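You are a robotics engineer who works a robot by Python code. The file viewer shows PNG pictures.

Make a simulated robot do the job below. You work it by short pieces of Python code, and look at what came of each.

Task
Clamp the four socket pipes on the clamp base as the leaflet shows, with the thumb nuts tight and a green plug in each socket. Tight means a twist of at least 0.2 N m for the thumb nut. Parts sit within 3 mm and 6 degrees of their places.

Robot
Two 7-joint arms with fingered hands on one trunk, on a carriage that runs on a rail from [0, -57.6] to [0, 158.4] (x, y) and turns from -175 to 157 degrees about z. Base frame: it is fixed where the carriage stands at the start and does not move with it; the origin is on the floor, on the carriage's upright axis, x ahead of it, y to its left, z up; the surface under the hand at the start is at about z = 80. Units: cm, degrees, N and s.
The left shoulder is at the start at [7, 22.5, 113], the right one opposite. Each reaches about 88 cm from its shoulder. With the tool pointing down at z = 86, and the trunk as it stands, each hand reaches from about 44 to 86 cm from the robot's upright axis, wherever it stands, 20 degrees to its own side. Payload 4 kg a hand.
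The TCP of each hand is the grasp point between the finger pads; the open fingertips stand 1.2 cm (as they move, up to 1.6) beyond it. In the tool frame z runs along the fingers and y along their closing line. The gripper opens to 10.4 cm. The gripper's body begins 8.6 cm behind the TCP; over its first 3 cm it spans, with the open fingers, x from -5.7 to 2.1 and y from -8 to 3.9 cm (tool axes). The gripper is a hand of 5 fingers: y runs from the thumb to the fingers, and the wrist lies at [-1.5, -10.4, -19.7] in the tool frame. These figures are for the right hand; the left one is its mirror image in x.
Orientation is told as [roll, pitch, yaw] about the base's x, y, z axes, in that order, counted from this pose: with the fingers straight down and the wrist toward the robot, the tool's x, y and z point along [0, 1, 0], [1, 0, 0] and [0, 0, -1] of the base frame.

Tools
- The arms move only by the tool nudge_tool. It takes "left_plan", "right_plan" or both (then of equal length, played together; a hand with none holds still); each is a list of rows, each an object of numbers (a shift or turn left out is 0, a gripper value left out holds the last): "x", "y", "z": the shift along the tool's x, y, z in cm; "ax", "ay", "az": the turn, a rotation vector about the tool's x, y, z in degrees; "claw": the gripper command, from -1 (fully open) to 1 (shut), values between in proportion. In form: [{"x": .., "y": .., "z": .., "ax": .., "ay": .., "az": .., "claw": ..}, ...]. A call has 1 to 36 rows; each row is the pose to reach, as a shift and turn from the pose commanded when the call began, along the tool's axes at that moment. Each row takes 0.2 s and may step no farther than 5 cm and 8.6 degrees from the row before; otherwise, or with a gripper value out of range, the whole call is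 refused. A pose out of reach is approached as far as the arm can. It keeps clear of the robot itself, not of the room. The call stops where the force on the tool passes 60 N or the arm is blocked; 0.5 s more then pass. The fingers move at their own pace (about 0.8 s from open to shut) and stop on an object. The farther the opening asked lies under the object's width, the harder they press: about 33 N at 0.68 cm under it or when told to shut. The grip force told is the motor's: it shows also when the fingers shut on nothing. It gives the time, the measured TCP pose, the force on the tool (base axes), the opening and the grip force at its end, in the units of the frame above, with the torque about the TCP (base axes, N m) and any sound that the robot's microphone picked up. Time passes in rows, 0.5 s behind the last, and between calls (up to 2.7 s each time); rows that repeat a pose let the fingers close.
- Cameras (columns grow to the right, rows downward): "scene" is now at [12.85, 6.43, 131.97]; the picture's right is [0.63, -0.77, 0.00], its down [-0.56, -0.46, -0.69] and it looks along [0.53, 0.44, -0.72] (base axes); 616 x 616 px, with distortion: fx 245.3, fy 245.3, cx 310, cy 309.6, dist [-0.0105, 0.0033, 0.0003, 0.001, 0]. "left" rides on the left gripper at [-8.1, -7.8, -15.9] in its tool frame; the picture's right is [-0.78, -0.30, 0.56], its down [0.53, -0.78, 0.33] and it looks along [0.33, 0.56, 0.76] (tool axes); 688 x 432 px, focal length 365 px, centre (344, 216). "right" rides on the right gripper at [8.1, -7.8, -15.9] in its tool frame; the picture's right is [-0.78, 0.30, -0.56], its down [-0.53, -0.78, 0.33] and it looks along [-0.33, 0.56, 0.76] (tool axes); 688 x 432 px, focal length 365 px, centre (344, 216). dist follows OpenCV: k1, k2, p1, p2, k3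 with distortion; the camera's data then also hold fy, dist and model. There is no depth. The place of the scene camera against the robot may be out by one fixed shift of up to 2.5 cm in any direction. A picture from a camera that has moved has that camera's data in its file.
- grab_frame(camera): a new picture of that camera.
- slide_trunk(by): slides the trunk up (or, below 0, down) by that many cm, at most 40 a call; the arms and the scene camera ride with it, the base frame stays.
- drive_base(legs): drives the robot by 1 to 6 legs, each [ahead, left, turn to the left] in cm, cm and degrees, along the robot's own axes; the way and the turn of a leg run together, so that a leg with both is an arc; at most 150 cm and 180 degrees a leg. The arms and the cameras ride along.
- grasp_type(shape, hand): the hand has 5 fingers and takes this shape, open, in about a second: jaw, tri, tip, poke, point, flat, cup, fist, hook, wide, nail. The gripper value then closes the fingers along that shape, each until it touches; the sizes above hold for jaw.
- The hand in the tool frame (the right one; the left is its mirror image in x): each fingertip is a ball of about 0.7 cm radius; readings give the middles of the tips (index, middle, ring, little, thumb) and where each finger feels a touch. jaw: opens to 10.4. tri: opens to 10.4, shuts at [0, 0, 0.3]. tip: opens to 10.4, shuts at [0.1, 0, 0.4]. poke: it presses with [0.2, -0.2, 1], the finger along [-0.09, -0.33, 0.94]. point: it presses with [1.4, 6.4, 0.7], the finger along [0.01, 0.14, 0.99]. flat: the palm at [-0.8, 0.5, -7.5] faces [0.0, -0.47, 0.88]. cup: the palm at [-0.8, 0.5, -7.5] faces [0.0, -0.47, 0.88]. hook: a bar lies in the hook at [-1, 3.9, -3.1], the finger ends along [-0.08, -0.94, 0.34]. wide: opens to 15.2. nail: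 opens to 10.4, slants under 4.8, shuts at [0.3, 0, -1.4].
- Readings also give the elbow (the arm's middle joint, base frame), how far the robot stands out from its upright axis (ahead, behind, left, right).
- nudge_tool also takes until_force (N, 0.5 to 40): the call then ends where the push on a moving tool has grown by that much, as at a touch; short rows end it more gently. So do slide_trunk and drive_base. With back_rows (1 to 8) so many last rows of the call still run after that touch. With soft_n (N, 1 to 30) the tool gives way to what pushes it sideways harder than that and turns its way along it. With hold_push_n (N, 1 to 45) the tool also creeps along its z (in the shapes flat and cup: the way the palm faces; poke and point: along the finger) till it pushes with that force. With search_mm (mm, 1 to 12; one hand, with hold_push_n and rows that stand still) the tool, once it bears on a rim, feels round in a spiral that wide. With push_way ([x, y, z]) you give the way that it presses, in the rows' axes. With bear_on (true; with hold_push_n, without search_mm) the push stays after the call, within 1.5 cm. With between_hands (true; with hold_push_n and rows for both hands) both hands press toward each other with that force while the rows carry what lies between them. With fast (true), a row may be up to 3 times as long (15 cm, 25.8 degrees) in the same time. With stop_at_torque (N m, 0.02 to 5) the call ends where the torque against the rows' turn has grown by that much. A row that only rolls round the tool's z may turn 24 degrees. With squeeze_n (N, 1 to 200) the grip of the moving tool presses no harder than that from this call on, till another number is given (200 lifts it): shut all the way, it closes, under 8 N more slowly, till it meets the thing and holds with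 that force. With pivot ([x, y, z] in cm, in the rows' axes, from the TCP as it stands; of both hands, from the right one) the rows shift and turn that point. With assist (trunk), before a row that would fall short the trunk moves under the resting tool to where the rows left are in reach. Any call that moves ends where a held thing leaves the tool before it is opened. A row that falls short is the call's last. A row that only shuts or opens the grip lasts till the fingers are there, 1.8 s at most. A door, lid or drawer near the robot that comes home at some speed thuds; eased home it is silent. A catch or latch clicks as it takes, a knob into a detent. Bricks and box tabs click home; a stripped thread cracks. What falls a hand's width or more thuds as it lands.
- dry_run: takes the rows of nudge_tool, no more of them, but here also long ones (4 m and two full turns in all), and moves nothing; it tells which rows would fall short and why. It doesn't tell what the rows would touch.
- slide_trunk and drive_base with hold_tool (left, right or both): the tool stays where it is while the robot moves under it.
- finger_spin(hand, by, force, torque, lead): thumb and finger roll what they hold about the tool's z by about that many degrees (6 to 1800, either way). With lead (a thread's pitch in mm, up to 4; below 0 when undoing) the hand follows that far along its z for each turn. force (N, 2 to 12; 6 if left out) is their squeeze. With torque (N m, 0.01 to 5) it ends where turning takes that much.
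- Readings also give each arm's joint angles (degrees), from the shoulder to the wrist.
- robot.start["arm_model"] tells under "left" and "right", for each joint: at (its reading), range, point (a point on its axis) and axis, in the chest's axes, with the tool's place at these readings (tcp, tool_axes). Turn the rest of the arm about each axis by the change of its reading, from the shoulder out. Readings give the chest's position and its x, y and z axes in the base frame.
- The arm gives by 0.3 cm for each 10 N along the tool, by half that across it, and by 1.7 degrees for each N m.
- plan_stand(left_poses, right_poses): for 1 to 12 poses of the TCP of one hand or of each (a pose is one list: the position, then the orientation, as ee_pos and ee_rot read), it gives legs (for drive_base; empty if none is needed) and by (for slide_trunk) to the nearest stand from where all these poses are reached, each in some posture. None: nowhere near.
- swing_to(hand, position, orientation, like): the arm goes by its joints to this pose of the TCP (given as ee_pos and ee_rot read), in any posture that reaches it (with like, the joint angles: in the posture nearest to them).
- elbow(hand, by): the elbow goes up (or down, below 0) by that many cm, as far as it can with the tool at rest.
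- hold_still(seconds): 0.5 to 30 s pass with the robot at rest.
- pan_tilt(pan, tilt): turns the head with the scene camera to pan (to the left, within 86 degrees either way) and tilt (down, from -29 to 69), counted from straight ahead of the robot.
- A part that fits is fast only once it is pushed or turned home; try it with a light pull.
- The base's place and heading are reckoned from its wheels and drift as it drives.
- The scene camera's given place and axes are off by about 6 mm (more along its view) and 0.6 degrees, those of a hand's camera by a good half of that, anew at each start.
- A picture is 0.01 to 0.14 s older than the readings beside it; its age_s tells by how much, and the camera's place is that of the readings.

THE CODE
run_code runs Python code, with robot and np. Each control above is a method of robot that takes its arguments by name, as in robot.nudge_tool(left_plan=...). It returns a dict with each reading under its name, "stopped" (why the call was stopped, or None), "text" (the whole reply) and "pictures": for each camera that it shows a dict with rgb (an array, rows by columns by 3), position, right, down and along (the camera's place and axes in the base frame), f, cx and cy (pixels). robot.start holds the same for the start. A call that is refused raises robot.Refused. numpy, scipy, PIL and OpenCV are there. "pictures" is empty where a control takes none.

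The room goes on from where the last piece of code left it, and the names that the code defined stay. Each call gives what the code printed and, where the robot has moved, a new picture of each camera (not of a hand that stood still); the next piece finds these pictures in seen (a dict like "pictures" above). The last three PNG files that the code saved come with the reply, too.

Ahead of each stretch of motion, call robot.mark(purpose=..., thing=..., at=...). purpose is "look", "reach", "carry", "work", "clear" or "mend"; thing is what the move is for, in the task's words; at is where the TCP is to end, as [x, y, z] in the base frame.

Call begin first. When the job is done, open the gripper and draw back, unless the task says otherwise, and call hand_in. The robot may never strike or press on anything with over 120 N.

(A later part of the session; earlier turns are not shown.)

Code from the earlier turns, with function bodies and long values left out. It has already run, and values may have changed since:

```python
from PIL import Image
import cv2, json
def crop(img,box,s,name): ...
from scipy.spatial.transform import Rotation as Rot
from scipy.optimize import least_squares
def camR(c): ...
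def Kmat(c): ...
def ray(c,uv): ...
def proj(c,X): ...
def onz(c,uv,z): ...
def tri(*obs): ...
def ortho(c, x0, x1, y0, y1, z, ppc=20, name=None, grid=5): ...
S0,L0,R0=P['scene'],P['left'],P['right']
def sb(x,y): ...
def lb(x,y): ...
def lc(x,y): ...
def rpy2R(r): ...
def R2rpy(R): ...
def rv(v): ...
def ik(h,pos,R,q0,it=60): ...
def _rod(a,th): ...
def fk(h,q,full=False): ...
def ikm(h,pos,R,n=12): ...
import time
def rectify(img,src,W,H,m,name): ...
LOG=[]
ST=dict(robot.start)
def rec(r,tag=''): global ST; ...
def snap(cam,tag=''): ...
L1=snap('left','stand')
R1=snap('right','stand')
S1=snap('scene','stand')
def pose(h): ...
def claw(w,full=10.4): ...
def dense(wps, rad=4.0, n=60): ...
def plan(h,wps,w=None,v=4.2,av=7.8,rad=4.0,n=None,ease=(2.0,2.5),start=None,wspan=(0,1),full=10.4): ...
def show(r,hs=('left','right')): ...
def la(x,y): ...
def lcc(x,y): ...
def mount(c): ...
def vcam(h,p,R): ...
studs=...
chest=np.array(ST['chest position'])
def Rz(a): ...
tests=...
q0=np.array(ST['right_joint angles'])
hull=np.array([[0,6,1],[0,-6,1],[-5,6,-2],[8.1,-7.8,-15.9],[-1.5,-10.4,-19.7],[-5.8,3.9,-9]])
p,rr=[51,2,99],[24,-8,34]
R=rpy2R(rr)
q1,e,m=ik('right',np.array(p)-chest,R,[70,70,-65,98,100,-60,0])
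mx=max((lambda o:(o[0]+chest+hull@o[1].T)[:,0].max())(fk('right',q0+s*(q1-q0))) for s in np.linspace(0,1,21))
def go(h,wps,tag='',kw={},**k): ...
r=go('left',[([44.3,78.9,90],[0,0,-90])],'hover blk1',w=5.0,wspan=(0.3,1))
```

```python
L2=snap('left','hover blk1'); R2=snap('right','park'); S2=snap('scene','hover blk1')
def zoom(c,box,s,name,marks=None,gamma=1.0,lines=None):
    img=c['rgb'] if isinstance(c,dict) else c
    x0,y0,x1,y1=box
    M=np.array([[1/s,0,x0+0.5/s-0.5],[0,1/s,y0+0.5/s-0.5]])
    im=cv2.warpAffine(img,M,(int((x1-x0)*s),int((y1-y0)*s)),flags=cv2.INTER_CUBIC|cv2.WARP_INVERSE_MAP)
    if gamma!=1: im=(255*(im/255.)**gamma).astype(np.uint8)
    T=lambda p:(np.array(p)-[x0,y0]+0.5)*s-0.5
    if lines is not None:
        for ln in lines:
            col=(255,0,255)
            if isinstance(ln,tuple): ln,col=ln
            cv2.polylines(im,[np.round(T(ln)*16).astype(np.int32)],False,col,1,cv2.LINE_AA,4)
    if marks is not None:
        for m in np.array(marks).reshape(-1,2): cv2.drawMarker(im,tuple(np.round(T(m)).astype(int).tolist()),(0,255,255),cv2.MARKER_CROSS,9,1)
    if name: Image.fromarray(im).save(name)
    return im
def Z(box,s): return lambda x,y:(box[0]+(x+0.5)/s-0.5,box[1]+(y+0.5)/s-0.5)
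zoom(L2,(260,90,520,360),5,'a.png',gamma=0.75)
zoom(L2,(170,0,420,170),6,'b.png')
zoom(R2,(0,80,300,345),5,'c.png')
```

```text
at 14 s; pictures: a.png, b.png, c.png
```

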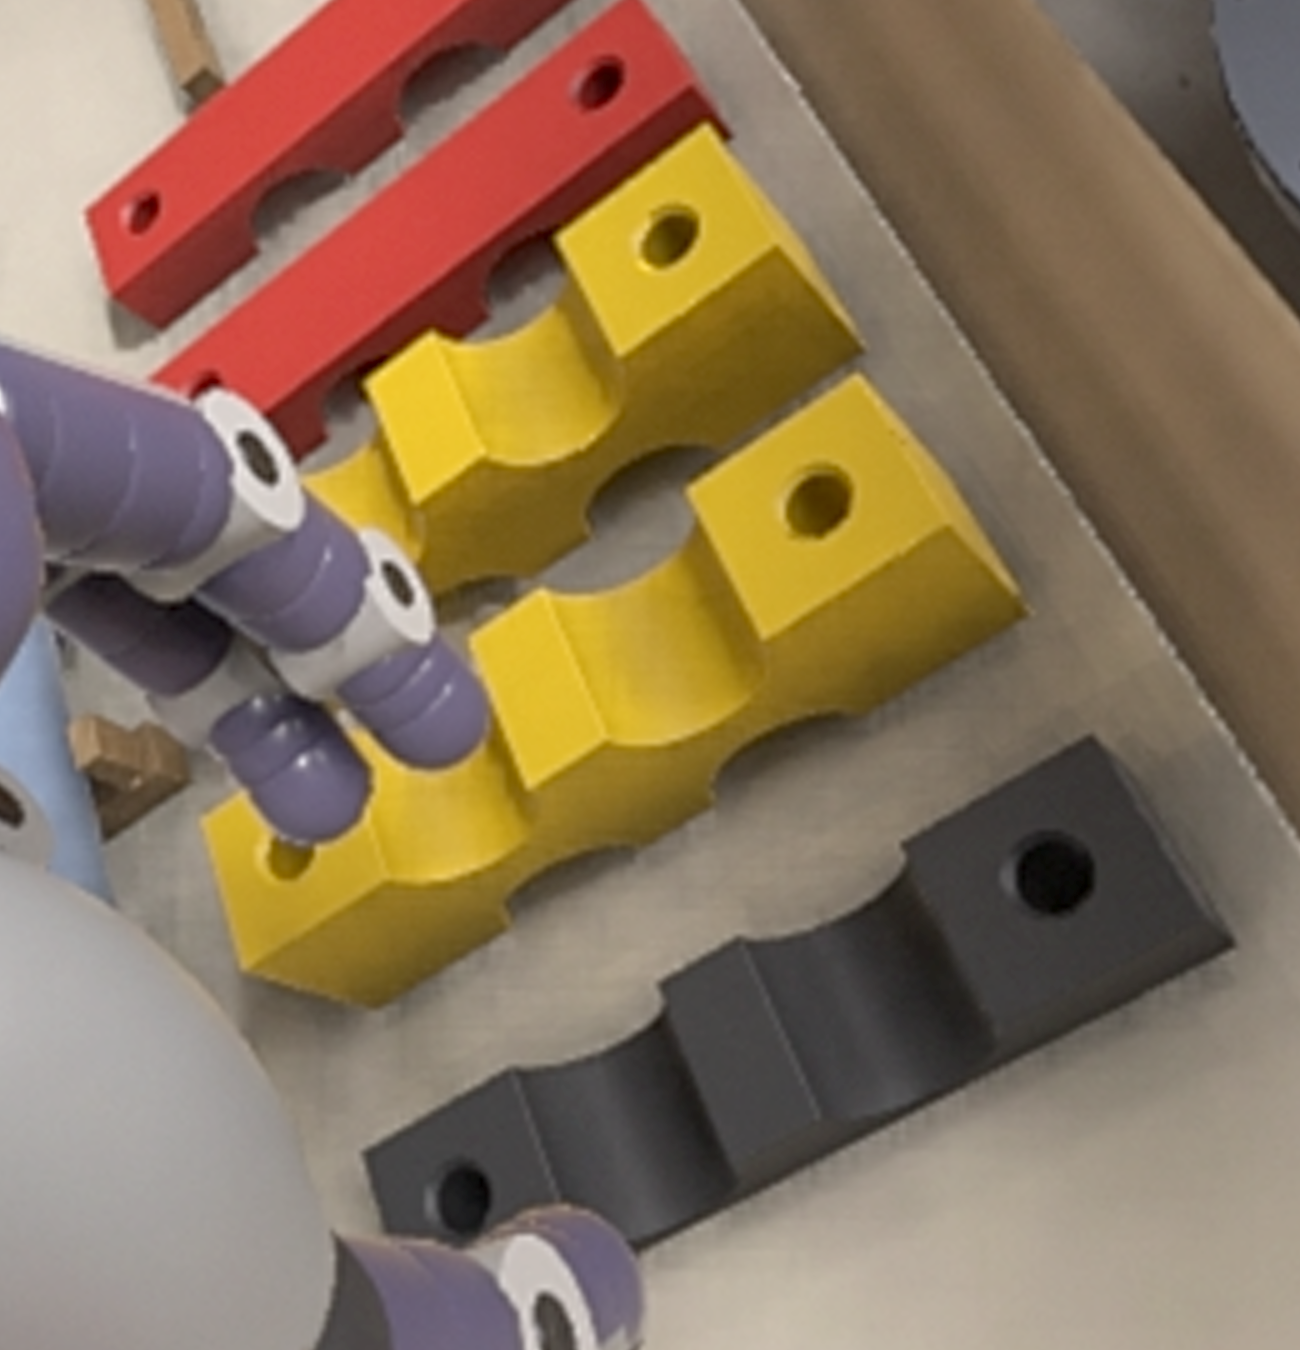

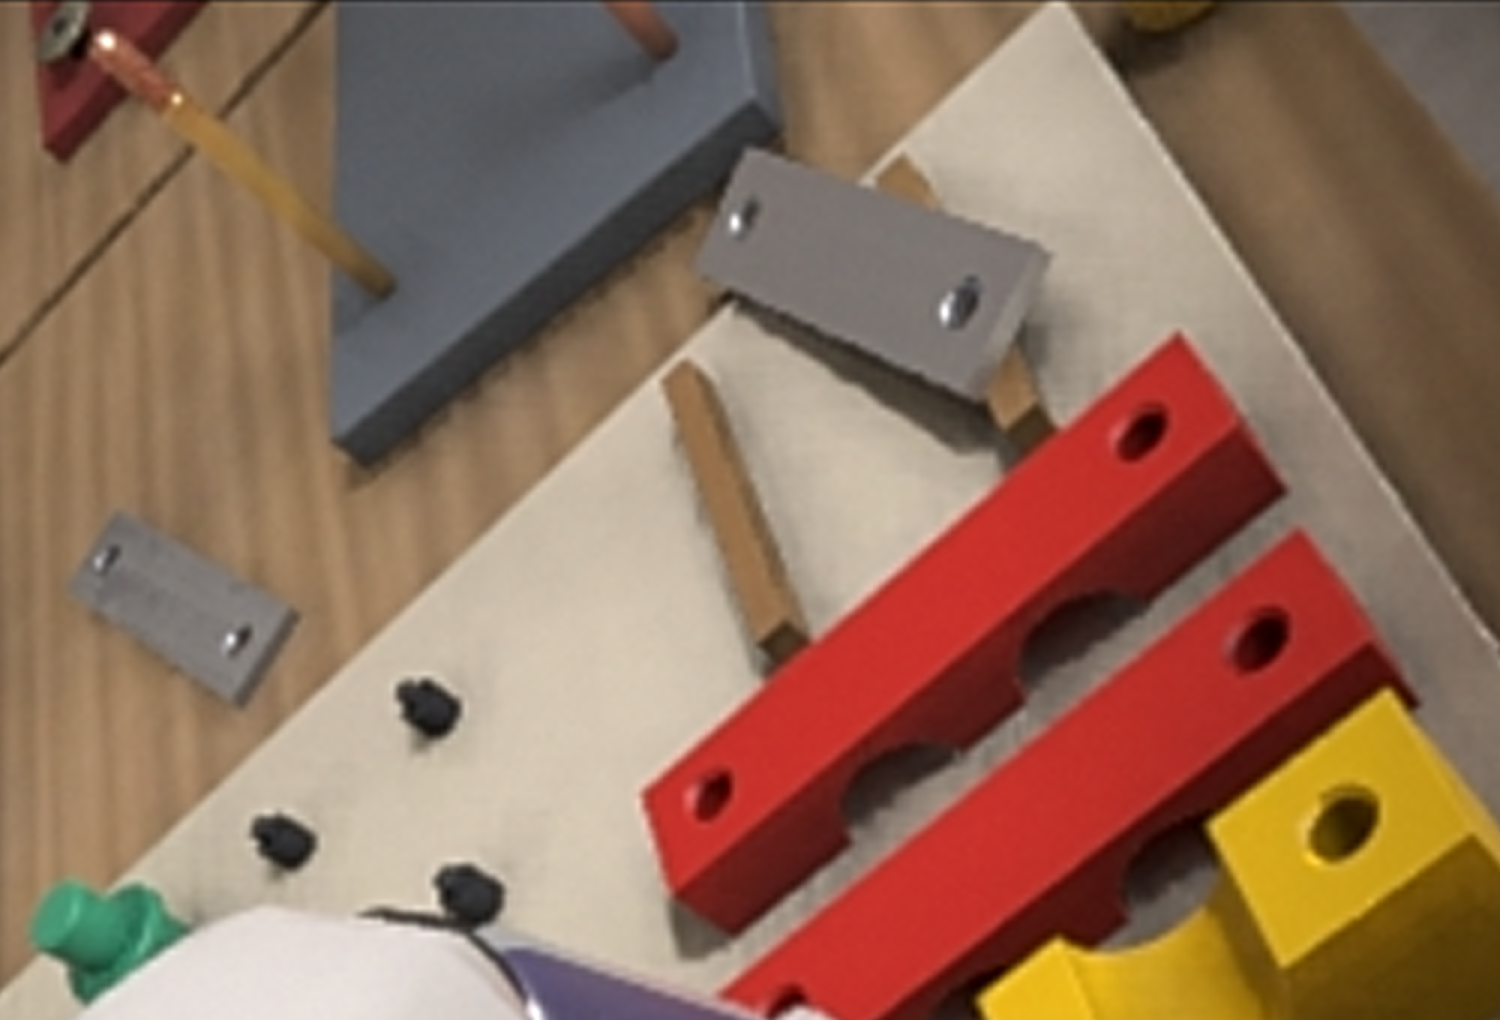

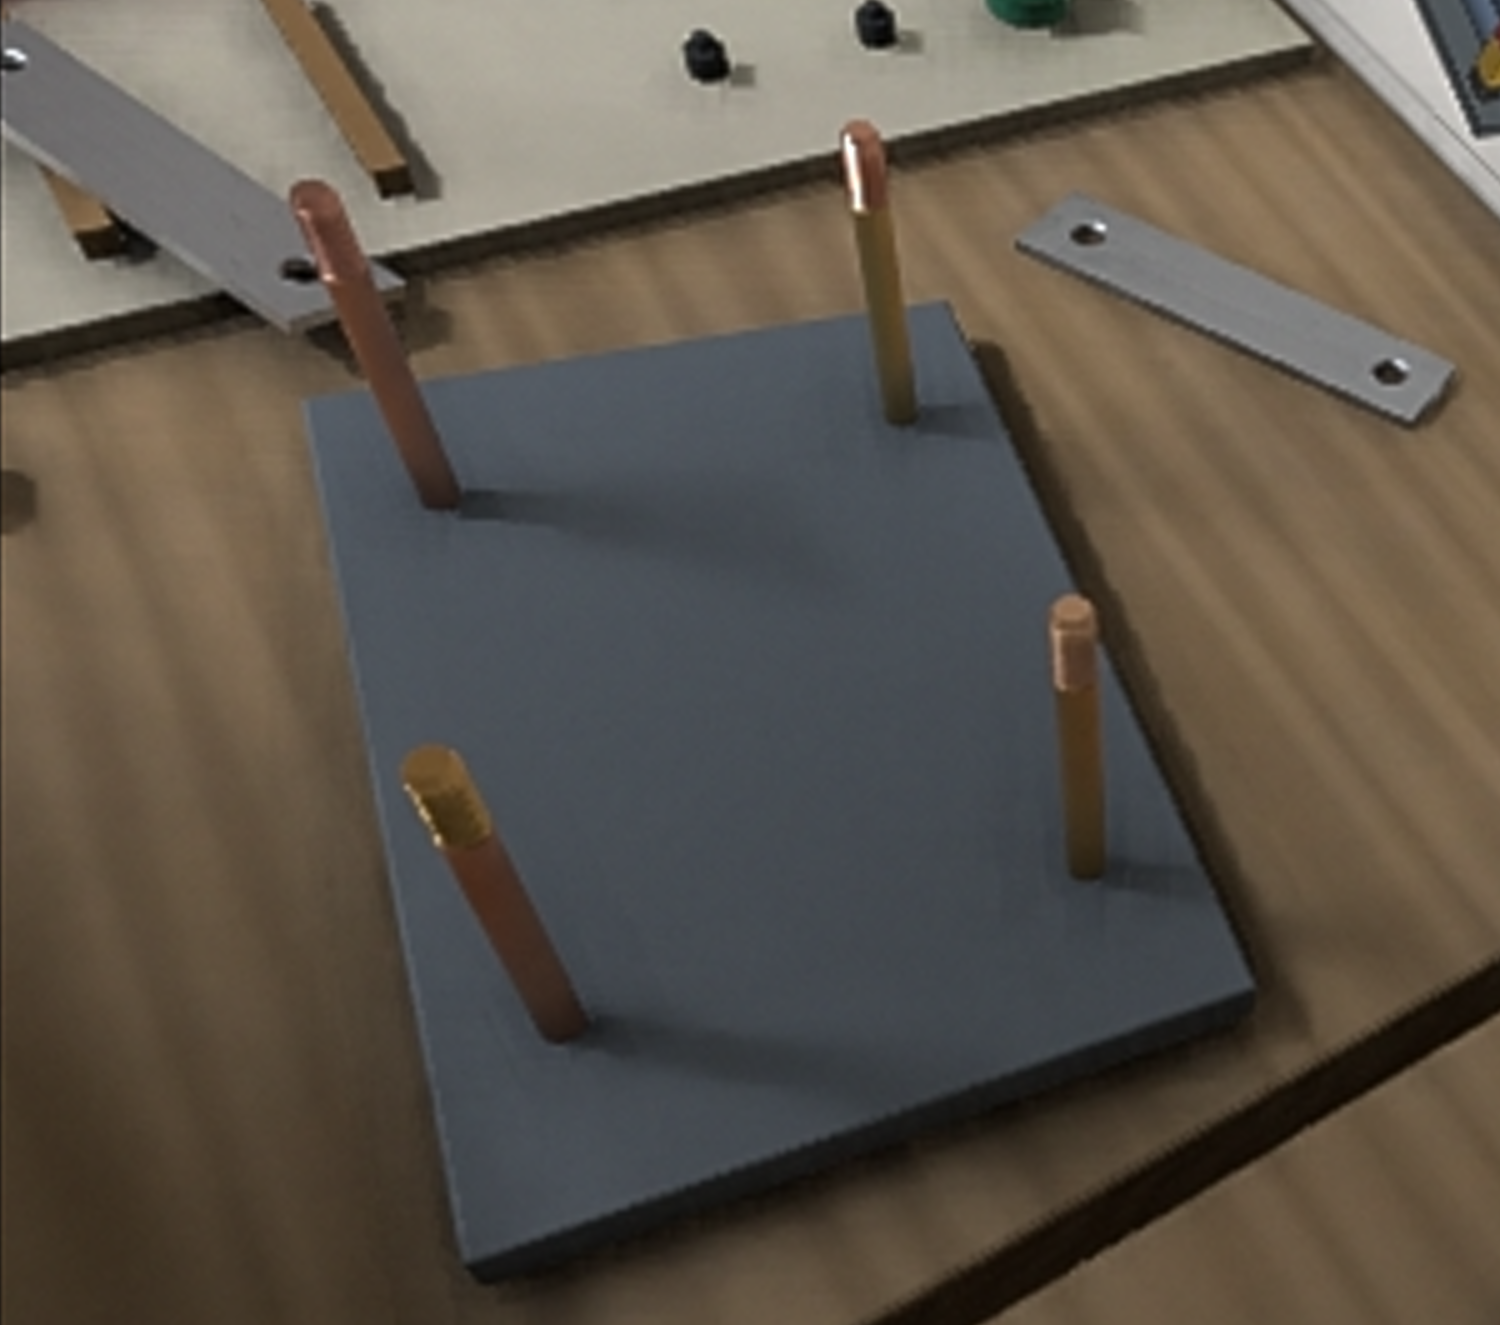

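```python
L0,R0,S0=LOG[2],LOG[1],LOG[0]
za=Z((260,90),5); zb=Z((170,0),6); zc=Z((0,80),5)
def r1(x,y): return (x/4-0.5,y/4-0.5)
OBS=[]
def add(c,f,d):
    for n,xy in d.items(): OBS.append((c['id'],n,np.array(f(*xy))))
add(L2,za,{'k_hN':(1050,872),'k_hF':(459,1196),'k_NR':(1090,737),'k_FR':(364,1155),'y1_hN':(816,501),'y1_NR':(860,374),'y1_NL':(945,527),'y1_FR':(202,822),'y1_FL':(243,970),'y2_hN':(668,236),'y2_NR':(709,124),'y2_NL':(777,246),'r1_hN':(598,82),'r2_hF':(142,212)})
add(L2,zb,{'r2_hN':(1141,431),'r2_FR':(643,797),'r2_FL':(672,893),'r1_NR':(1301,529),'b_BL':(331,435),'b_FL':(755,98),'s_BL':(100,38),'f_BL':(381,285),'f_FL':(662,45),'pA_R':(744,216),'pA_L':(960,301),'pB_R':(106,559),'pB_L':(236,638)})
add(R2,zc,{'b_FL':(304,403),'b_BL':(946,302),'b_BR':(1256,988),'s_FL':(312,197),'s_BL':(859,132),'s_BR':(1072,609),'f_FL':(441,497),'f_BL':(902,416),'f_BR':(1087,866),'f_FR':(565,1026),'pB_L':(1089,232),'pB_R':(1391,371),'pA_R':(299,269),'pA_L':(10,59),'m_BR':(1311,43)})
add(L1,la,{'k_hF':(417,552),'k_hN':(563,827),'k_FR':(437,502),'y1_hN':(727,728),'y2_hN':(928,627),'r1_hF':(909,263),'r1_hN':(1149,535),'r2_hF':(1103,147),'r2_hN':(1383,418),'y1_FL':(492,433),'y1_FR':(570,386),'y1_NL':(706,799),'y2_NL':(903,697),'y2_NR':(1013,645),'r2_FL':(1021,148),'r2_FR':(1120,85),'r1_NR':(1243,549)})
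add(L1,lcc,{'leaf':(683,160),'n3':(918,21),'g1':(838,324),'g2':(735,243),'g4':(361,105)})
add(R1,r1,{'leaf':(472,771),'m_BR':(848,1012),'n3':(631,965),'g1':(72,1086),'g2':(212,902),'g4':(463,347),'g3':(601,1119)})
add(R1,lambda x,y:(x,y),{'pB_L':(206,347),'pB_R':(277.6,340.4),'b_BL':(202.5,394.5)})
add(L0,lc,{'b_FL':(345,860),'b_BL':(193,485),'b_BR':(945,140),'s_FL':(396,655),'s_BL':(262,358),'s_BR':(836,80),'f_FL':(450,748),'f_BL':(328,485),'f_BR':(824,268),'f_FR':(1027,545),'pB_R':(226,212),'pB_L':(82,432)})
add(L0,lb,{'r2_hF':(617,667),'r1_hF':(500,738),'y1_hN':(304,1130),'y2_hN':(421,1072),'k_hN':(232,1180),'pA_R':(1076,568),'pA_L':(868,798),'leaf':(495,182),'m_BR':(735,8),'n3':(616,120),'g3':(680,162),'g1':(505,398),'g4':(292,87),'r2_FL':(578,653),'r2_FR':(638,616)})
CAL={'left':np.zeros(6),'right':np.zeros(6),'scene':np.zeros(6)}   # shift (camera axes, cm), turn (deg)
PN={}   # per-picture noise
DRIFT={0:np.zeros(3),1:np.zeros(3)}; EPOCH=lambda c:0 if c['id']<3 else 1
def cc(c,cal=None,pn=None,dr=None):
    cal=CAL[c['cam']] if cal is None else cal
    pn=PN.get(c['id'],np.zeros(6)) if pn is None else pn
    dr=DRIFT[EPOCH(c)] if dr is None else dr
    Rc=camR(c).T; p=np.array(c['position'],float)
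    p=p+Rc@cal[:3]+pn[:3]; Rc=rv(pn[3:])@Rc@rv(cal[3:])
    D=rv([0,0,dr[2]]); o=np.r_[c['st']['robot x, y, heading'][:2],0]
    p=o+D@(p-o)+[dr[0],dr[1],0]; Rc=D@Rc
    d=dict(c); d.update(position=p,right=Rc[:,0],down=Rc[:,1],along=Rc[:,2]); return d
names=sorted({n for _,n,_ in OBS}); ids=sorted({i for i,_,_ in OBS})
X0=np.array([tri(*[(LOG[i],uv) for i,m,uv in OBS if m==n])[0] for n in names])
def res(x):
    cal={'left':x[:6],'right':x[6:12]}; dr=x[12:15]; pn=x[15:15+6*len(ids)].reshape(-1,6); X=x[15+6*len(ids):].reshape(-1,3)
    cs={i:cc(LOG[i],cal[LOG[i]['cam']],pn[k],dr if i<3 else np.zeros(3)) for k,i in enumerate(ids)}
    r=[(proj(cs[i],X[names.index(n)])-uv)/0.4 for i,n,uv in OBS]
    return np.r_[np.concatenate(r),x[:12]/np.array(([0.25]*3+[0.3]*3)*2),dr/[0.2,0.4,0.3],(pn/np.array([0.04]*3+[0.07]*3)).ravel()]
sol=least_squares(res,np.r_[np.zeros(15+6*len(ids)),X0.ravel()],loss='soft_l1')
x=sol.x; cov=np.linalg.inv(sol.jac.T@sol.jac); sd=np.sqrt(np.diag(cov))
print('left',x[:6],sd[:6],'\nright',x[6:12],sd[6:12],'\ndrift',x[12:15]); print(x[15:15+6*len(ids)].reshape(-1,6))
XP=dict(zip(names,x[15+6*len(ids):].reshape(-1,3)))
rr_=sol.fun[:2*len(OBS)].reshape(-1,2)*0.4
for n in names: print(n,XP[n],max(np.abs(rr_[k]).max() for k,o in enumerate(OBS) if o[1]==n).round(1))
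```

```text
left [ 0.09 -0.03 -0.03  0.04  0.14  0.13] [0.12 0.12 0.15 0.14 0.1  0.13] 
right [-0.02 -0.09  0.11 -0.02 -0.08  0.12] [0.17 0.17 0.17 0.15 0.17 0.14] 
drift [-0.01 -0.1   0.09]
[[-0.   -0.    0.03  0.03 -0.07  0.01]
 [-0.   -0.    0.    0.    0.01 -0.04]
 [-0.01 -0.   -0.01  0.    0.04 -0.02]
 [ 0.   -0.   -0.03  0.06  0.03  0.02]
 [ 0.01  0.    0.01  0.03 -0.03  0.  ]]
b_BL [56.94 34.45 81.45] 2.2
b_BR [53.08 12.95 81.26] 0.0
b_FL [43.27 36.95 81.31] 0.4
f_BL [54.14 31.01 81.53] 0.7
f_BR [51.64 17.26 81.33] 0.1
f_FL [44.67 32.71 81.56] 0.4
f_FR [42.19 18.97 81.3 ] 0.1
g1 [60.62 56.83 83.97] 0.4
g2 [65.8  57.3  84.09] 0.5
g3 [65.51 46.45 83.42] 0.8
g4 [84.8  63.11 83.3 ] 1.3
k_FR [50.32 77.38 82.64] 0.7
k_NR [ 32.88 101.84 142.41] 0.0
k_hF [48.94 78.69 82.74] 0.2
k_hN [39.32 78.66 82.65] 0.2
leaf [73.76 55.41 80.37] 0.6
m_BR [72.65 41.92 81.04] 0.3
n3 [70.1  48.28 82.65] 0.5
pA_L [41.1  49.99 82.43] 1.7
pA_R [44.49 41.07 81.68] 0.6
pB_L [62.   36.58 80.56] 0.2
pB_R [66.56 28.11 80.5 ] 0.1
r1_NR [38.03 60.73 82.62] 0.4
r1_hF [48.97 62.15 82.67] 0.0
r1_hN [39.34 62.08 82.67] 0.1
r2_FL [50.31 58.   82.65] 0.4
r2_FR [50.41 55.2  82.56] 0.4
r2_hF [49.   56.61 82.7 ] 0.1
r2_hN [39.33 56.61 82.7 ] 0.0
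s_BL [54.12 31.01 89.71] 0.1
s_BR [51.63 17.23 89.64] 0.0
s_FL [44.64 32.77 89.54] 0.0
y1_FL [50.42 74.52 84.38] 0.0
y1_FR [50.42 71.79 84.39] 0.1
y1_NL [38.03 74.55 84.38] 0.8
y1_NR [ 33.63 105.52 132.5 ] 0.0
y1_hN [39.32 73.15 84.45] 0.1
y2_NL [38.02 69.09 84.5 ] 0.3
y2_NR [37.95 66.32 84.54] 0.6
y2_hN [39.31 67.63 84.47] 0.1
at 14 s; pictures: none, as the robot has not moved
```

```python
CAL['left']=x[:6].copy();CAL['right']=x[6:12].copy();DRIFT[0]=x[12:15].copy()
from scipy.ndimage import map_coordinates, gaussian_filter
D=dict(SL=12.4,SW=2.8,Hk=1.88,Hy=3.68,Hr=1.88,HS=9.64,HR=0.5,GS=2.0,GR=1.25,Hp=0.3,BL=21.8,BW=13.8,BT=1.15,SS=14.0,SH=8.3,SR=0.4,PL=21.0,PR=1.25,KR=1.58,KL=1.7,
       NR=1.35,NH=0.9,UR=0.75,UH=0.6,gR=1.25,gH=1.3,fR=1.6,fH=0.4,kR=0.95,kH=1.35)
def seg(a,b,n):
    t=(np.arange(n)+0.5)/n*0.86+0.07; a=np.array(a,float);b=np.array(b,float)
    return a+t[:,None]*(b-a), np.tile((b-a)/np.linalg.norm(b-a),(n,1))
def arc(c,u,v,r,a0,a1,n):
    t=np.radians(a0+(a1-a0)*(np.arange(n)+0.5)/n)[:,None]; u=np.array(u,float);v=np.array(v,float)
    return np.array(c)+r*(np.cos(t)*u+np.sin(t)*v), -np.sin(t)*u+np.cos(t)*v
EX,EY,EZ=np.eye(3)
def cylsil(c0,ax,r,l0,l1,cam,n):
    c0=np.array(c0,float); d=cam-c0; d=d-ax*(d@ax); L=np.linalg.norm(d); d/=L; e=np.cross(ax,d); k=min(r/L,0.99)
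    return [seg(c0+r*(k*d+s*np.sqrt(1-k*k)*e)+ax*l0,c0+r*(k*d+s*np.sqrt(1-k*k)*e)+ax*l1,n) for s in(1,-1)]
def sbox(p,h):
    q=np.abs(p)-h; return np.linalg.norm(np.maximum(q,0),axis=1)+np.minimum(q.max(1),0)
def scyl(rad,ax,r,a0,a1):
    q=np.c_[rad-r,np.abs(ax-(a0+a1)/2)-(a1-a0)/2]; return np.linalg.norm(np.maximum(q,0),axis=1)+np.minimum(q.max(1),0)
def edges(kind,cam,D):
    E=[]
    if kind in('k','y','r','p'):   # origin: middle of the top face; x along, z up
        H=D['H'+kind];a=D['SL']/2;b=D['SW']/2;g=D['GS'];R=D['GR']
        for z,gr,sg in((0,kind in'ky',-1),(-H,kind in'yr',1)):
            for s in(1,-1):
                if gr:
                    E+=[seg([-a,s*b,z],[-g-R,s*b,z],8),seg([-g+R,s*b,z],[g-R,s*b,z],4),seg([g+R,s*b,z],[a,s*b,z],8)]
                    for t in(1,-1): E+=[arc([t*g,s*b,z],EX,sg*EZ,R,15,165,7),seg([s*g+t*R,-b,z],[s*g+t*R,b,z],6)]
                else: E+=[seg([-a,s*b,z],[a,s*b,z],26)]
                E+=[seg([s*a,-b,z],[s*a,b,z],9)]
        for s in(1,-1):
            E+=[arc([s*D['HS']/2,0,0],EX,EY,D['HR'],0,360,14)]
            if kind!='p':
                for t in(1,-1): E+=[seg([s*a,t*b,0],[s*a,t*b,-H],5)]
    elif kind=='base':  # origin: middle of the top face; x across, y along
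        a=D['BW']/2;b=D['BL']/2
        for s in(1,-1):
            E+=[seg([s*a,-b,0],[s*a,b,0],30),seg([-a,s*b,0],[a,s*b,0],22)]
            for t in(1,-1):
                c=[s*D['HS']/2,t*D['SS']/2,0]; E+=cylsil(c,EZ,D['SR'],0.3,D['SH']-0.2,cam,16)
                E+=[arc(np.array(c)+[0,0,D['SH']],EX,EY,D['SR']-0.07,0,360,8)]
    elif kind=='pipe':  # origin: on the axis at the socket's shoulder; x towards the plain end
        E+=cylsil([0,0,0],EX,D['PR'],0.2,D['PL']-D['KL'],cam,30)+cylsil([0,0,0],EX,D['KR'],-D['KL'],0,cam,5)
        E+=[arc([0,0,0],EY,EZ,D['KR'],0,360,28),arc([-D['KL'],0,0],EY,EZ,D['KR'],0,360,28),arc([D['PL']-D['KL'],0,0],EY,EZ,D['PR'],0,360,24)]
    elif kind=='nut':   # origin: middle of the top face
        E+=[arc([0,0,0],EX,EY,D['NR'],0,360,36),arc([0,0,-D['NH']],EX,EY,D['NR'],0,360,36),arc([0,0,0],EX,EY,0.42,0,360,12),arc([0,0,-D['NH']-D['UH']],EX,EY,D['UR'],0,360,16)]+cylsil([0,0,0],EZ,D['NR'],-D['NH'],0,cam,3)+cylsil([0,0,0],EZ,D['UR'],-D['NH']-D['UH'],-D['NH'],cam,2)
    elif kind=='plug':  # origin: middle of the flange's underside; z towards the knob
        E+=[arc([0,0,0],EX,EY,D['fR'],0,360,36),arc([0,0,D['fH']],EX,EY,D['fR'],0,360,36),arc([0,0,D['fH']+D['kH']],EX,EY,D['kR'],0,360,28),arc([0,0,-D['gH']],EX,EY,D['gR'],0,360,28)]+cylsil([0,0,0],EZ,D['kR'],D['fH'],D['fH']+D['kH'],cam,4)+cylsil([0,0,0],EZ,D['gR'],-D['gH'],0,cam,4)
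    return np.vstack([e[0] for e in E]),np.vstack([e[1] for e in E]),np.concatenate([np.full(len(e[0]),i) for i,e in enumerate(E)])
def sdf(kind,p,D):
    if kind in('k','y','r','p'):
        H=D['H'+kind]; d=sbox(p+[0,0,H/2],np.array([D['SL']/2,D['SW']/2,H/2])); ax=np.abs(p[:,0])
        if kind in'ky': d=np.maximum(d,D['GR']-np.hypot(ax-D['GS'],p[:,2]))
        if kind in'yr': d=np.maximum(d,D['GR']-np.hypot(ax-D['GS'],p[:,2]+H))
        return d
    if kind=='base':
        return np.minimum(sbox(p+[0,0,D['BT']/2],np.array([D['BW']/2,D['BL']/2,D['BT']/2])),scyl(np.hypot(np.abs(p[:,0])-D['HS']/2,np.abs(p[:,1])-D['SS']/2),p[:,2],D['SR'],0,D['SH']))
    if kind=='pipe':
        rad=np.hypot(p[:,1],p[:,2]); return np.minimum(scyl(rad,p[:,0],D['PR'],0,D['PL']-D['KL']),scyl(rad,p[:,0],D['KR'],-D['KL'],0))
    rad=np.hypot(p[:,0],p[:,1])
    if kind=='nut': return np.minimum(scyl(rad,p[:,2],D['NR'],-D['NH'],0),scyl(rad,p[:,2],D['UR'],-D['NH']-D['UH'],0))
    if kind=='plug': return np.minimum.reduce([scyl(rad,p[:,2],D['fR'],0,D['fH']),scyl(rad,p[:,2],D['kR'],0,D['fH']+D['kH']),scyl(rad,p[:,2],D['gR'],-D['gH'],0)])
OBJ={}
def setobj(n,kind,p,R): OBJ[n]=dict(kind=kind,p=np.array(p,float),R=np.array(R,float))
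def visible(X,cam,objs):
    d=cam-X; L=np.linalg.norm(d,axis=1); d=d/L[:,None]; vis=np.ones(len(X),bool)
    ts=np.r_[np.arange(0.15,3,0.15),np.arange(3,22,0.3)]
    Q=(X[:,None,:]+ts[None,:,None]*d[:,None,:]); Qf=Q.reshape(-1,3)
    for o in objs.values():
        q=(Qf-o['p'])@o['R']; m=np.abs(q).max(1)<(21 if o['kind']=='pipe' else 12 if o['kind']=='base' else 7)
        s=np.ones(len(q)); s[m]=sdf(o['kind'],q[m],D); vis&=(s.reshape(len(X),-1)>-0.03).all(1)
    return vis
def handmask(c):
    m=np.zeros(c['rgb'].shape[:2],np.uint8); h=c['cam']
    if h=='scene': return m
    poly=np.array([[0,296],[135,198],[180,160],[222,146],[262,154],[275,205],[245,255],[285,282],[325,335],[318,385],[290,402],[215,365],[178,432],[0,432]])
    fl=(lambda p:p) if h=='left' else (lambda p:np.c_[687-np.array(p)[:,0],np.array(p)[:,1]])
    cv2.fillPoly(m,[fl(poly).astype(np.int32)],1)
    p=np.array(c['st'][h+'_ee_pos']);R=rpy2R(c['st'][h+'_ee_rot']); sx=1 if h=='left' else -1
    tips=np.array(c['st'][h+'_fingertips']); k=cc(c)
    for i,t in enumerate(tips):
        if i<4:
            b=np.array([sx*(-0.9+1.75*i),3.0,-7.2]); mid=(b+t)/2+[0,max(0.6,2.6-0.35*abs(t[1])),0]
        else:
            b=np.array([sx*-0.5,-4.0,-7.5]); mid=(b+t)/2+[0,-max(0.3,1.0-0.15*abs(t[1])),0]
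        for s in np.linspace(0,1,16):
            q=p+R@((1-s)**2*b+2*s*(1-s)*(2*mid-(b+t)/2)+s*s*t); z=(q-k['position'])@k['along']; uv=proj(k,q)
            cv2.circle(m,tuple(np.round(uv).astype(int).tolist()),int(365*(1.15-0.3*s)/z+2),1,-1)
    return m
def wedges(o,cam,D=D):
    X,T,g=edges(o['kind'],o['R'].T@(cam-o['p']),D); return X@o['R'].T+o['p'],T@o['R'].T,g
def purple(c):
    im=gaussian_filter(c['rgb'].astype(float),(1,1,0)); r,g,b=im[...,0],im[...,1],im[...,2]
    m=((b-g>0.13*b+4)&(r-g>1)).astype(np.uint8); m=cv2.morphologyEx(m,cv2.MORPH_OPEN,np.ones((3,3),np.uint8)); return cv2.dilate(m,np.ones((7,7),np.uint8))
def prep(c):
    if 'mask' not in c:
        c['mask']=handmask(c)|purple(c); c['g']=gaussian_filter((c['rgb']/255.)**0.7*255,(0.6,0.6,0))
def match(c,o,objs,rng_=3.0,thr=3.0):
    prep(c); k=cc(c); X,T,g=wedges(o,k['position']); uv=proj(k,X); t=proj(k,X+0.05*T)-uv; tl=np.linalg.norm(t,axis=1); t/=tl[:,None]+1e-9; nr=np.c_[-t[:,1],t[:,0]]
    Hh,Ww=c['rgb'].shape[:2]
    ok=(uv[:,0]>4)&(uv[:,0]<Ww-5)&(uv[:,1]>4)&(uv[:,1]<Hh-5)&((X-k['position'])@k['along']>3)
    ok[ok]&=c['mask'][np.round(uv[ok,1]).astype(int),np.round(uv[ok,0]).astype(int)]==0
    idx=np.where(ok)[0]
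    if len(idx): idx=idx[visible(X[idx],k['position'],objs)]
    if len(idx)==0: return idx,np.zeros((0,2)),np.zeros((0,2)),np.zeros(0),idx
    s=np.arange(-rng_-0.75,rng_+0.76,0.25); prof=0
    for a in(-1,0,1):
        q=uv[idx,None,:]+s[None,:,None]*nr[idx,None,:]+a*t[idx,None,:]
        prof=prof+np.stack([map_coordinates(c['g'][...,j],[q[...,1],q[...,0]],order=1,mode='nearest') for j in range(3)],-1)/3
    gr=np.linalg.norm(prof[:,4:]-prof[:,:-4],axis=2); ss=s[2:-2]
    pk=np.zeros_like(gr,bool); pk[:,1:-1]=(gr[:,1:-1]>=gr[:,:-2])&(gr[:,1:-1]>=gr[:,2:])
    sc=np.where(pk,np.sqrt(gr)*np.exp(-0.5*(ss/(0.75*rng_))**2),0); j=np.clip(sc.argmax(1),1,len(ss)-2); ar=np.arange(len(idx))
    y0,y1,y2=gr[ar,j-1],gr[ar,j],gr[ar,j+1]; off=ss[j]+0.25*np.clip(0.5*(y0-y2)/(y0-2*y1+y2-1e-9),-1,1)
    good=(y1>thr)&(sc.max(1)>0)
    return idx[good],(uv[idx]+off[:,None]*nr[idx])[good],nr[idx][good],np.clip(y1[good]/15,0.3,1),idx
def overlay(c,names,box=None,s=4,name='a.png',objs=None,gamma=0.8,marks=None,save=True):
    objs=OBJ if objs is None else objs; prep(c); k=cc(c); lines=[];allp=[]
    for n in names:
        o=objs[n]; X,T,g=wedges(o,k['position']); v=visible(X,k['position'],objs); uv=proj(k,X); allp.append(uv)
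        for p,q in zip(proj(k,X[v]-0.06*T[v]),proj(k,X[v]+0.06*T[v])): lines.append(np.array([p,q]))
    if box is None:
        a=np.vstack(allp); Hh,Ww=c['rgb'].shape[:2]; box=(int(max(0,a[:,0].min()-15)),int(max(0,a[:,1].min()-15)),int(min(Ww,a[:,0].max()+15)),int(min(Hh,a[:,1].max()+15)))
        s=min(s*2,1100/max(box[2]-box[0],(box[3]-box[1])*1.25))
    return zoom(c,box,s,name if save else None,gamma=gamma,lines=lines,marks=marks)
def hcat(ims,name):
    H=max(i.shape[0] for i in ims); Image.fromarray(np.hstack([np.pad(i,((0,H-i.shape[0]),(0,6),(0,0))) for i in ims])).save(name)
setobj('base','base',[48.16,25.0,81.38],Rz(-10.3))
for n,kd,y,z in[('k1','k',78.68,82.68),('y1','y',73.15,84.47),('y2','y',67.63,84.47),('r1','r',62.12,82.68),('r2','r',56.61,82.68)]: setobj(n,kd,[44.15,y,z],np.eye(3))
setobj('pB','p',[64.28,32.35,80.52],Rz(np.degrees(np.arctan2(28.11-36.58,66.56-62.0))))
def frameX(a,b):
    ex=np.array(b)-np.array(a); ex/=np.linalg.norm(ex); ey=np.cross(EZ,ex); ey/=np.linalg.norm(ey); return np.c_[ex,ey,np.cross(ex,ey)]
setobj('pA','p',(XP['pA_L']+XP['pA_R'])/2,frameX(XP['pA_L'],XP['pA_R']))
for i in range(4): setobj(f'P{i+1}','pipe',[55.4+5.25*i,64.6,83.0],Rz(90))
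setobj('k2','k',[48.3,86.6,81.6],rv([-90,0,0]))
overlay(L2,['k1','y1','y2','r1','r2','base','pA','pB'],(170,0,520,360),3.2,'a.png')
overlay(L1,['k1','y1','y2','r1','r2','P1','P2','P3','P4','k2'],(330,50,688,350),3.5,'b.png')
zoom(L2['rgb']//2+(L2['mask'][...,None]*np.array([100,0,0])).astype(np.uint8),(0,0,688,432),1,'c.png')
```

```text
at 14 s; pictures: a.png, b.png, c.png
```

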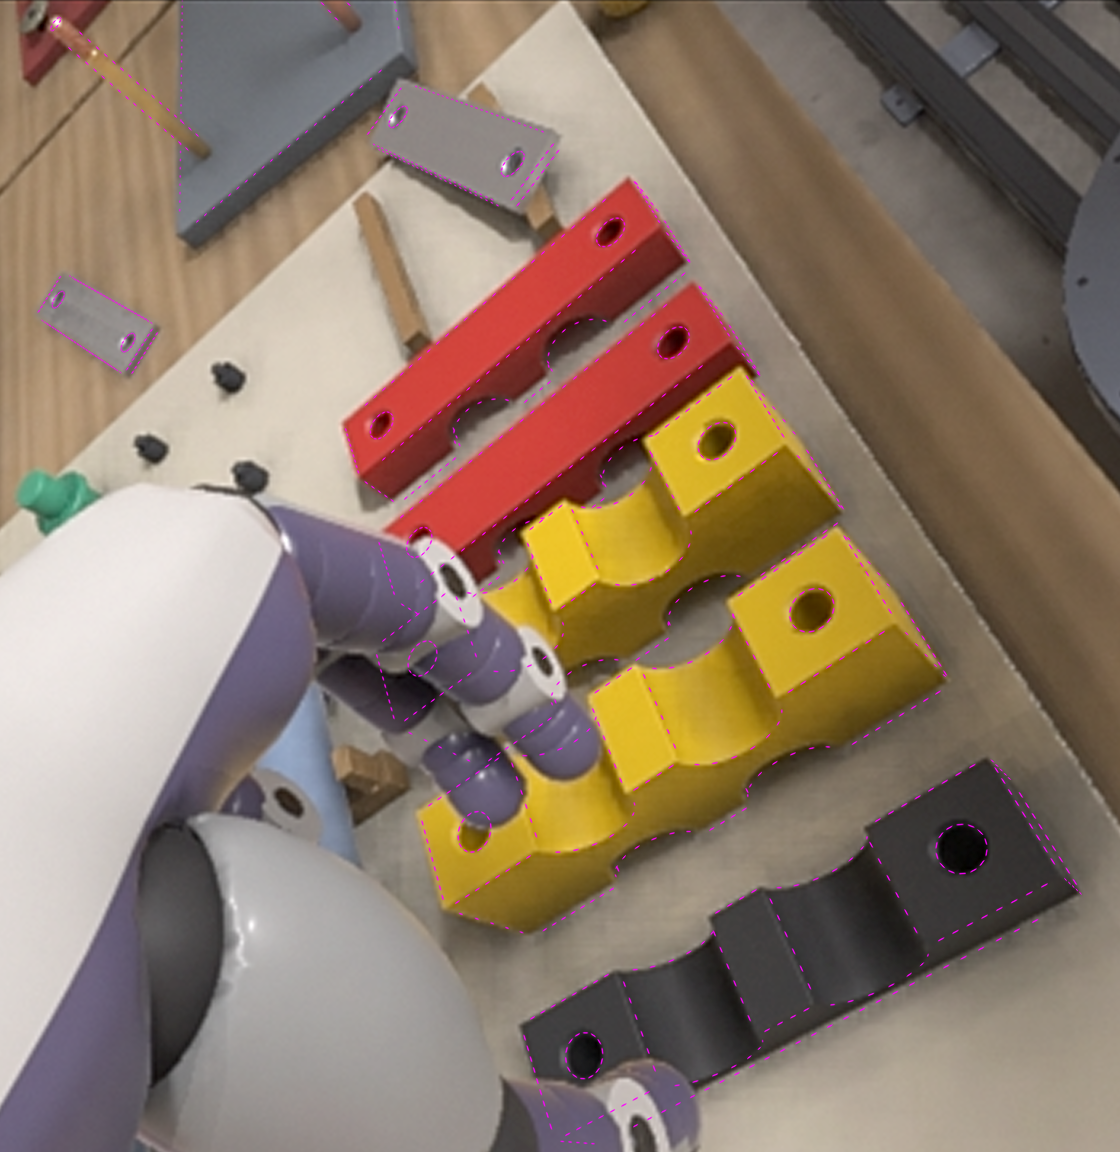

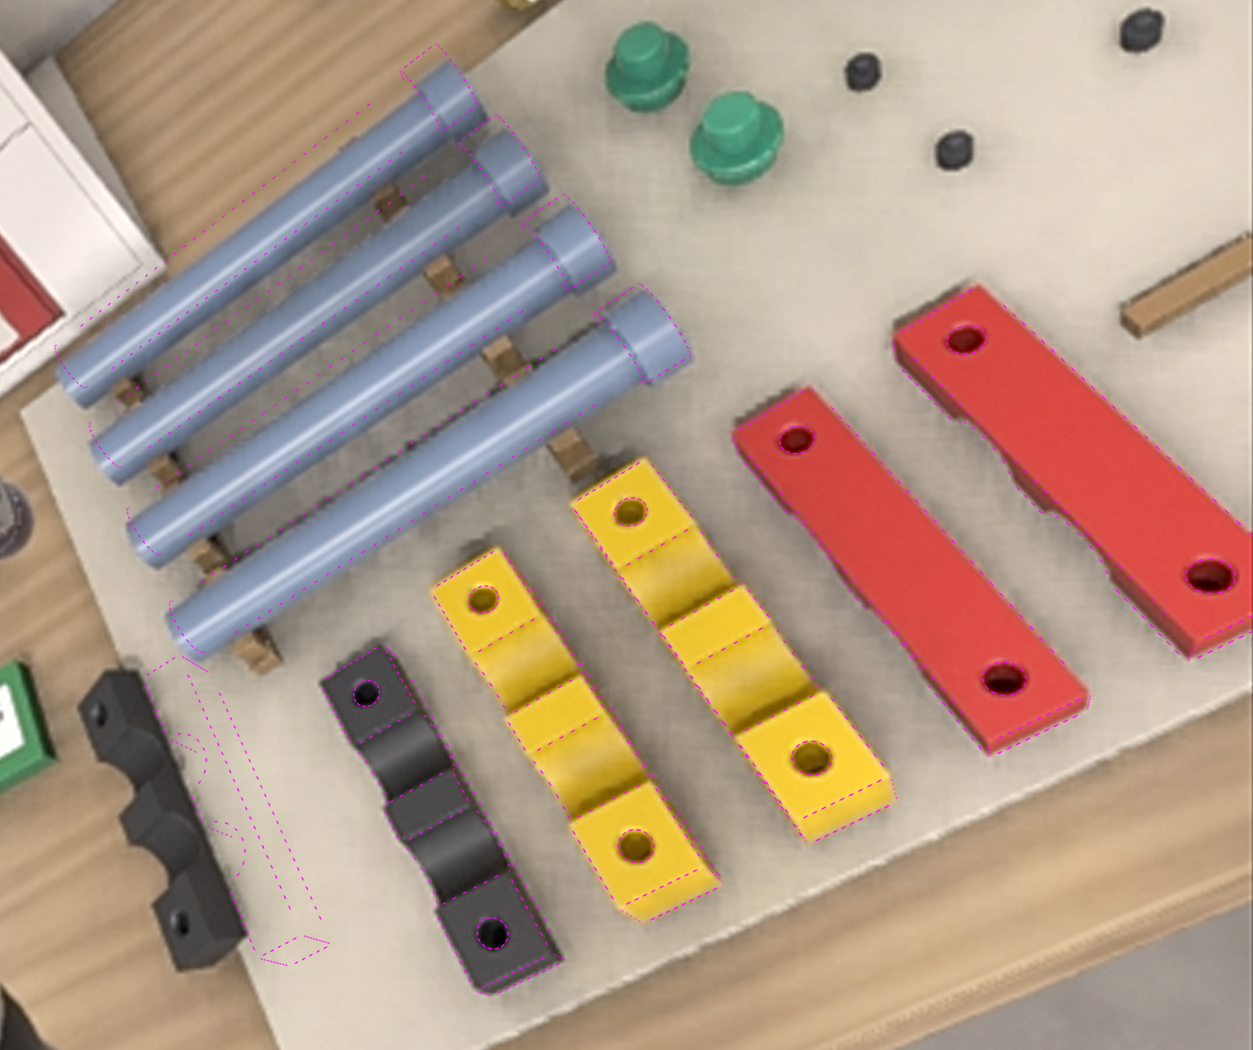

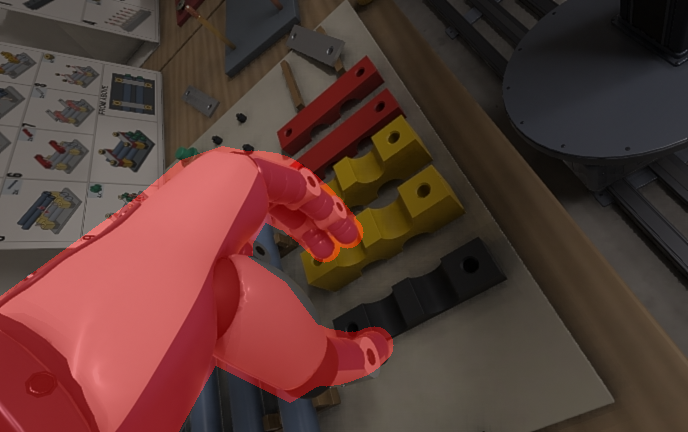

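```python
BLK={}  # (pic id, obj) -> matches
FLAT=np.array([3,3,3,1e-3,1e-3,20.]); FREE=np.array([3,3,3,20,20,20.])
def block_res(key,o=None,cal=None,pn=None,dr=None,Dd=None):
    c=LOG[key[0]]; idx,m,nr,w=BLK[key]; k=cc(c,cal,pn,dr); X,_,_=wedges(o or OBJ[key[1]],k['position'],Dd or D)
    return ((proj(k,X[idx])-m)*nr).sum(1)
def omove(o,d): return dict(o,p=o['p']+d[:3],R=rv(d[3:])@o['R'])
PNS=np.array([0.04]*3+[0.08]*3)
def solve(keys,objs={},cals=(),pns=(),dims=(),drifts=(),it=3,prior0=None,verbose=False):
    # objs: name -> prior sigma (6), about prior0[name] (or the present pose)
    var=[('o',n) for n in objs]+[('c',h) for h in cals]+[('n',i) for i in pns]+[('d',d) for d in dims]+[('r',e) for e in drifts]
    sz={'o':6,'c':6,'n':6,'d':1,'r':3}; off={};N=0
    for v in var: off[v]=N;N+=sz[v[0]]
    prior0=prior0 or {n:dict(OBJ[n]) for n in objs}; D0=dict(D)
    for _ in range(it):
        H=np.zeros((N,N));b=np.zeros(N); allr=[]
        for key in keys:
            if len(BLK[key][0])==0: continue
            c=LOG[key[0]]; r=block_res(key); allr.append(r); w=BLK[key][3]/(1+(r/0.6)**2)/0.9**2; cols=[];J=[]
            def addv(v,f,eps):
                if v in off:
                    for j in range(sz[v[0]]):
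                        e=np.zeros(sz[v[0]]);e[j]=eps; J.append((f(e)-r)/eps); cols.append(off[v]+j)
            addv(('o',key[1]),lambda e:block_res(key,o=omove(OBJ[key[1]],e)),1e-3)
            addv(('c',c['cam']),lambda e:block_res(key,cal=CAL[c['cam']]+e),1e-3)
            addv(('n',key[0]),lambda e:block_res(key,pn=PN.get(key[0],np.zeros(6))+e),1e-3)
            addv(('r',EPOCH(c)),lambda e:block_res(key,dr=DRIFT[EPOCH(c)]+e),1e-3)
            for d in dims: addv(('d',d),lambda e:block_res(key,Dd={**D,d:D[d]+e[0]}),1e-3)
            if cols:
                J=np.array(J); H[np.ix_(cols,cols)]+=(J*w)@J.T; b[cols]+=(J*w)@r
        for v in var:
            if v[0]=='o':
                o,o0=OBJ[v[1]],prior0[v[1]]; cur=np.r_[o['p']-o0['p'],np.degrees(Rot.from_matrix(o['R']@o0['R'].T).as_rotvec())]; sg=np.array(objs[v[1]],float)
            elif v[0]=='c': cur=CAL[v[1]]; sg=np.array([1.5]*3+[0.6]*3) if v[1]=='scene' else np.array([0.22]*3+[0.25]*3)
            elif v[0]=='n': cur=PN.get(v[1],np.zeros(6)); sg=PNS
            elif v[0]=='d': cur=np.array([D[v[1]]-D0[v[1]]]); sg=np.array([0.3])
            else: cur=DRIFT[v[1]]; sg=np.array([0.3,0.5,0.3])
            i=off[v]+np.arange(len(cur)); H[i,i]+=1/sg**2; b[i]+=cur/sg**2
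        dx=-np.linalg.solve(H,b)
        for v in var:
            d=dx[off[v]:off[v]+sz[v[0]]]
            if v[0]=='o': OBJ[v[1]]=omove(OBJ[v[1]],d)
            elif v[0]=='c': CAL[v[1]]=CAL[v[1]]+d
            elif v[0]=='n': PN[v[1]]=PN.get(v[1],np.zeros(6))+d
            elif v[0]=='d': D[v[1]]+=d[0]
            else: DRIFT[v[1]]=DRIFT[v[1]]+d
    sd=np.sqrt(np.diag(np.linalg.inv(H))); ar=np.concatenate(allr)
    return {v:sd[off[v]:off[v]+sz[v[0]]] for v in var},len(ar),float(np.median(np.abs(ar)))
def fit(views,objs,rngs=(5,3,2,1.5),occl=None,**kw):
    # views: list of (picture, [object names])
    prior0={n:dict(OBJ[n]) for n in objs}
    for rg in rngs:
        keys=[]
        for c,ns in views:
            oc={n:OBJ[n] for n in set(ns)|set(occl or [])}
            for n in ns: BLK[(c['id'],n)]=match(c,OBJ[n],oc,rg)[:4]; keys.append((c['id'],n))
        out=solve(keys,objs,prior0=prior0,**kw)
    return out
def eul(R): return Rot.from_matrix(R).as_euler('xyz',degrees=True)
def rep(ns,out=None):
    for n in ns: print(n,OBJ[n]['p'],eul(OBJ[n]['R']),'' if out is None or ('o',n) not in out[0] else out[0][('o',n)])
    if out: print('n',out[1],'median',round(out[2],2))
def pnp(n,obs,sg=FREE):
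    # obs: list of (picture, local point, pixel)
    o=OBJ[n]; f=lambda d:np.r_[np.concatenate([(proj(cc(c),omove(o,d)['p']+omove(o,d)['R']@np.array(q))-uv)/0.5 for c,q,uv in obs]),d/sg]
    s=least_squares(f,np.zeros(6)); OBJ[n]=omove(o,s.x); return s.fun[:-6]*0.5
for i in range(4): setobj(f'P{i+1}','pipe',[55.3+5.05*i,64.6,83.0],Rz(90))
setobj('k2','k',[47.3,89,81.6],rv([-90,0,0]))
print(pnp('k2',[(L1,[4.82,0,0],la(112,576)),(L1,[-4.82,0,0],la(205,816)),(L1,[6.2,1.4,0],la(90,570)),(L1,[6.2,-1.4,-1.88],la(157,526)),(L1,[-6.2,-1.4,-1.88],la(277,826))],np.array([3,3,0.01,0.01,0.01,20])))
rep(['k2'])
sad=['k1','y1','y2','r1','r2']; pipes=['P1','P2','P3','P4']
views=[(L2,sad+['base','pA','pB']),(L1,sad+pipes+['k2']),(R2,['base','pA','pB','r1','r2']),(L0,['base','pA','pB','r2']),(R1,['pB','P4'])]
ob={n:FLAT for n in sad+['base','pB']}; ob['pA']=FREE; ob['k2']=np.array([3,3,0.1,0.01,0.01,20])
for n in pipes: ob[n]=np.array([3,3,0.3,1e-3,1e-3,5])
t=time.time()
out=fit(views,ob,rngs=(3,2,1.5),cals=('left','right'),pns=[c['id'] for c,_ in views],drifts=(0,),dims=('SL','SW','Hk','Hy','Hr','HS','HR','GS','GR','Hp','BL','BW','SS','SH','SR','PL','PR','KR','KL'))
print(time.time()-t); rep(ob,out); print({k:round(v,2) for k,v in D.items()}); print(CAL,out[0][('c','left')],DRIFT,PN)
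overlay(L1,sad+pipes+['k2'],(330,50,688,350),3.5,'b.png'); overlay(R2,['base','pA','pB'],(0,60,300,345),4,'a.png')
```

```text
[ 1.46  2.76  3.26  0.42  8.54 -0.72 -8.23 -1.37 -4.13 -0.88]
k2 [49.64 89.42 81.6 ] [-90.    -0.     2.55] 
9.177481412887573
k1 [44.15 78.64 82.71] [ 0.   -0.    0.03] [0.06 0.06 0.13 0.   0.   0.15]
y1 [44.15 73.12 84.56] [ 0.   -0.    0.06] [0.06 0.06 0.13 0.   0.   0.14]
y2 [44.16 67.58 84.56] [-0.   -0.   -0.01] [0.06 0.06 0.12 0.   0.   0.16]
r1 [44.16 62.05 82.71] [ 0.   -0.    0.01] [0.06 0.06 0.12 0.   0.   0.16]
r2 [44.17 56.51 82.7 ] [-0.   -0.    0.11] [0.06 0.06 0.12 0.   0.   0.15]
base [48.13 24.91 81.36] [  0.    0.  -10.3] [0.09 0.08 0.12 0.   0.   0.11]
pB [64.23 32.23 80.45] [  0.     0.   -61.81] [0.09 0.08 0.12 0.   0.   0.16]
pA [42.72 45.42 81.98] [ -9.24   4.51 -68.75] [0.07 0.07 0.12 0.31 0.73 0.18]
k2 [49.7  89.32 81.58] [-90.    -0.     0.37] [0.1  0.11 0.1  0.01 0.01 0.36]
P1 [55.17 64.39 83.07] [-0.   -0.   89.85] [0.13 0.07 0.16 0.   0.   0.21]
P2 [60.08 64.4  83.02] [ 0.   -0.   90.25] [0.15 0.07 0.16 0.   0.   0.23]
P3 [65.08 64.4  83.  ] [-0.    0.   90.39] [0.17 0.07 0.16 0.   0.   0.26]
P4 [70.28 64.36 82.85] [-0.   -0.   87.18] [0.11 0.08 0.13 0.   0.   0.27]
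n 4074 median 0.2
{'SL': np.float64(12.44), 'SW': np.float64(2.8), 'Hk': np.float64(1.66), 'Hy': np.float64(3.53), 'Hr': np.float64(1.69), 'HS': np.float64(9.62), 'HR': np.float64(0.45), 'GS': np.float64(2.01), 'GR': np.float64(1.27), 'Hp': np.float64(-0.01), 'BL': np.float64(21.94), 'BW': np.float64(13.97), 'BT': 1.15, 'SS': np.float64(14.01), 'SH': np.float64(8.34), 'SR': np.float64(0.38), 'PL': np.float64(21.39), 'PR': np.float64(1.18), 'KR': np.float64(1.57), 'KL': np.float64(1.57), 'NR': 1.35, 'NH': 0.9, 'UR': 0.75, 'UH': 0.6, 'gR': 1.25, 'gH': 1.3, 'fR': 1.6, 'fH': 0.4, 'kR': 0.95, 'kH': 1.35}
{'left': array([-0.01, -0.15, -0.11, -0.05,  0.27,  0.18]), 'right': array([-0.07, -0.14,  0.1 , -0.15,  0.02,  0.02]), 'scene': array([0., 0., 0., 0., 0., 0.])} [0.09 0.09 0.11 0.09 0.08 0.1 ] {0: array([ 0.04, -0.06,  0.01]), 1: array([0., 0., 0.])} {6: array([-0.  , -0.  , -0.02,  0.03, -0.01, -0.01]), 3: array([ 0.  , -0.  ,  0.02, -0.01, -0.02, -0.02]), 7: array([ 0.01,  0.01,  0.02,  0.04,  0.  , -0.03]), 2: array([ 0.  , -0.  ,  0.  , -0.01,  0.02,  0.  ]), 4: array([-0.01, -0.  , -0.02, -0.03,  0.04,  0.02])}
at 14 s; pictures: b.png, a.png
```

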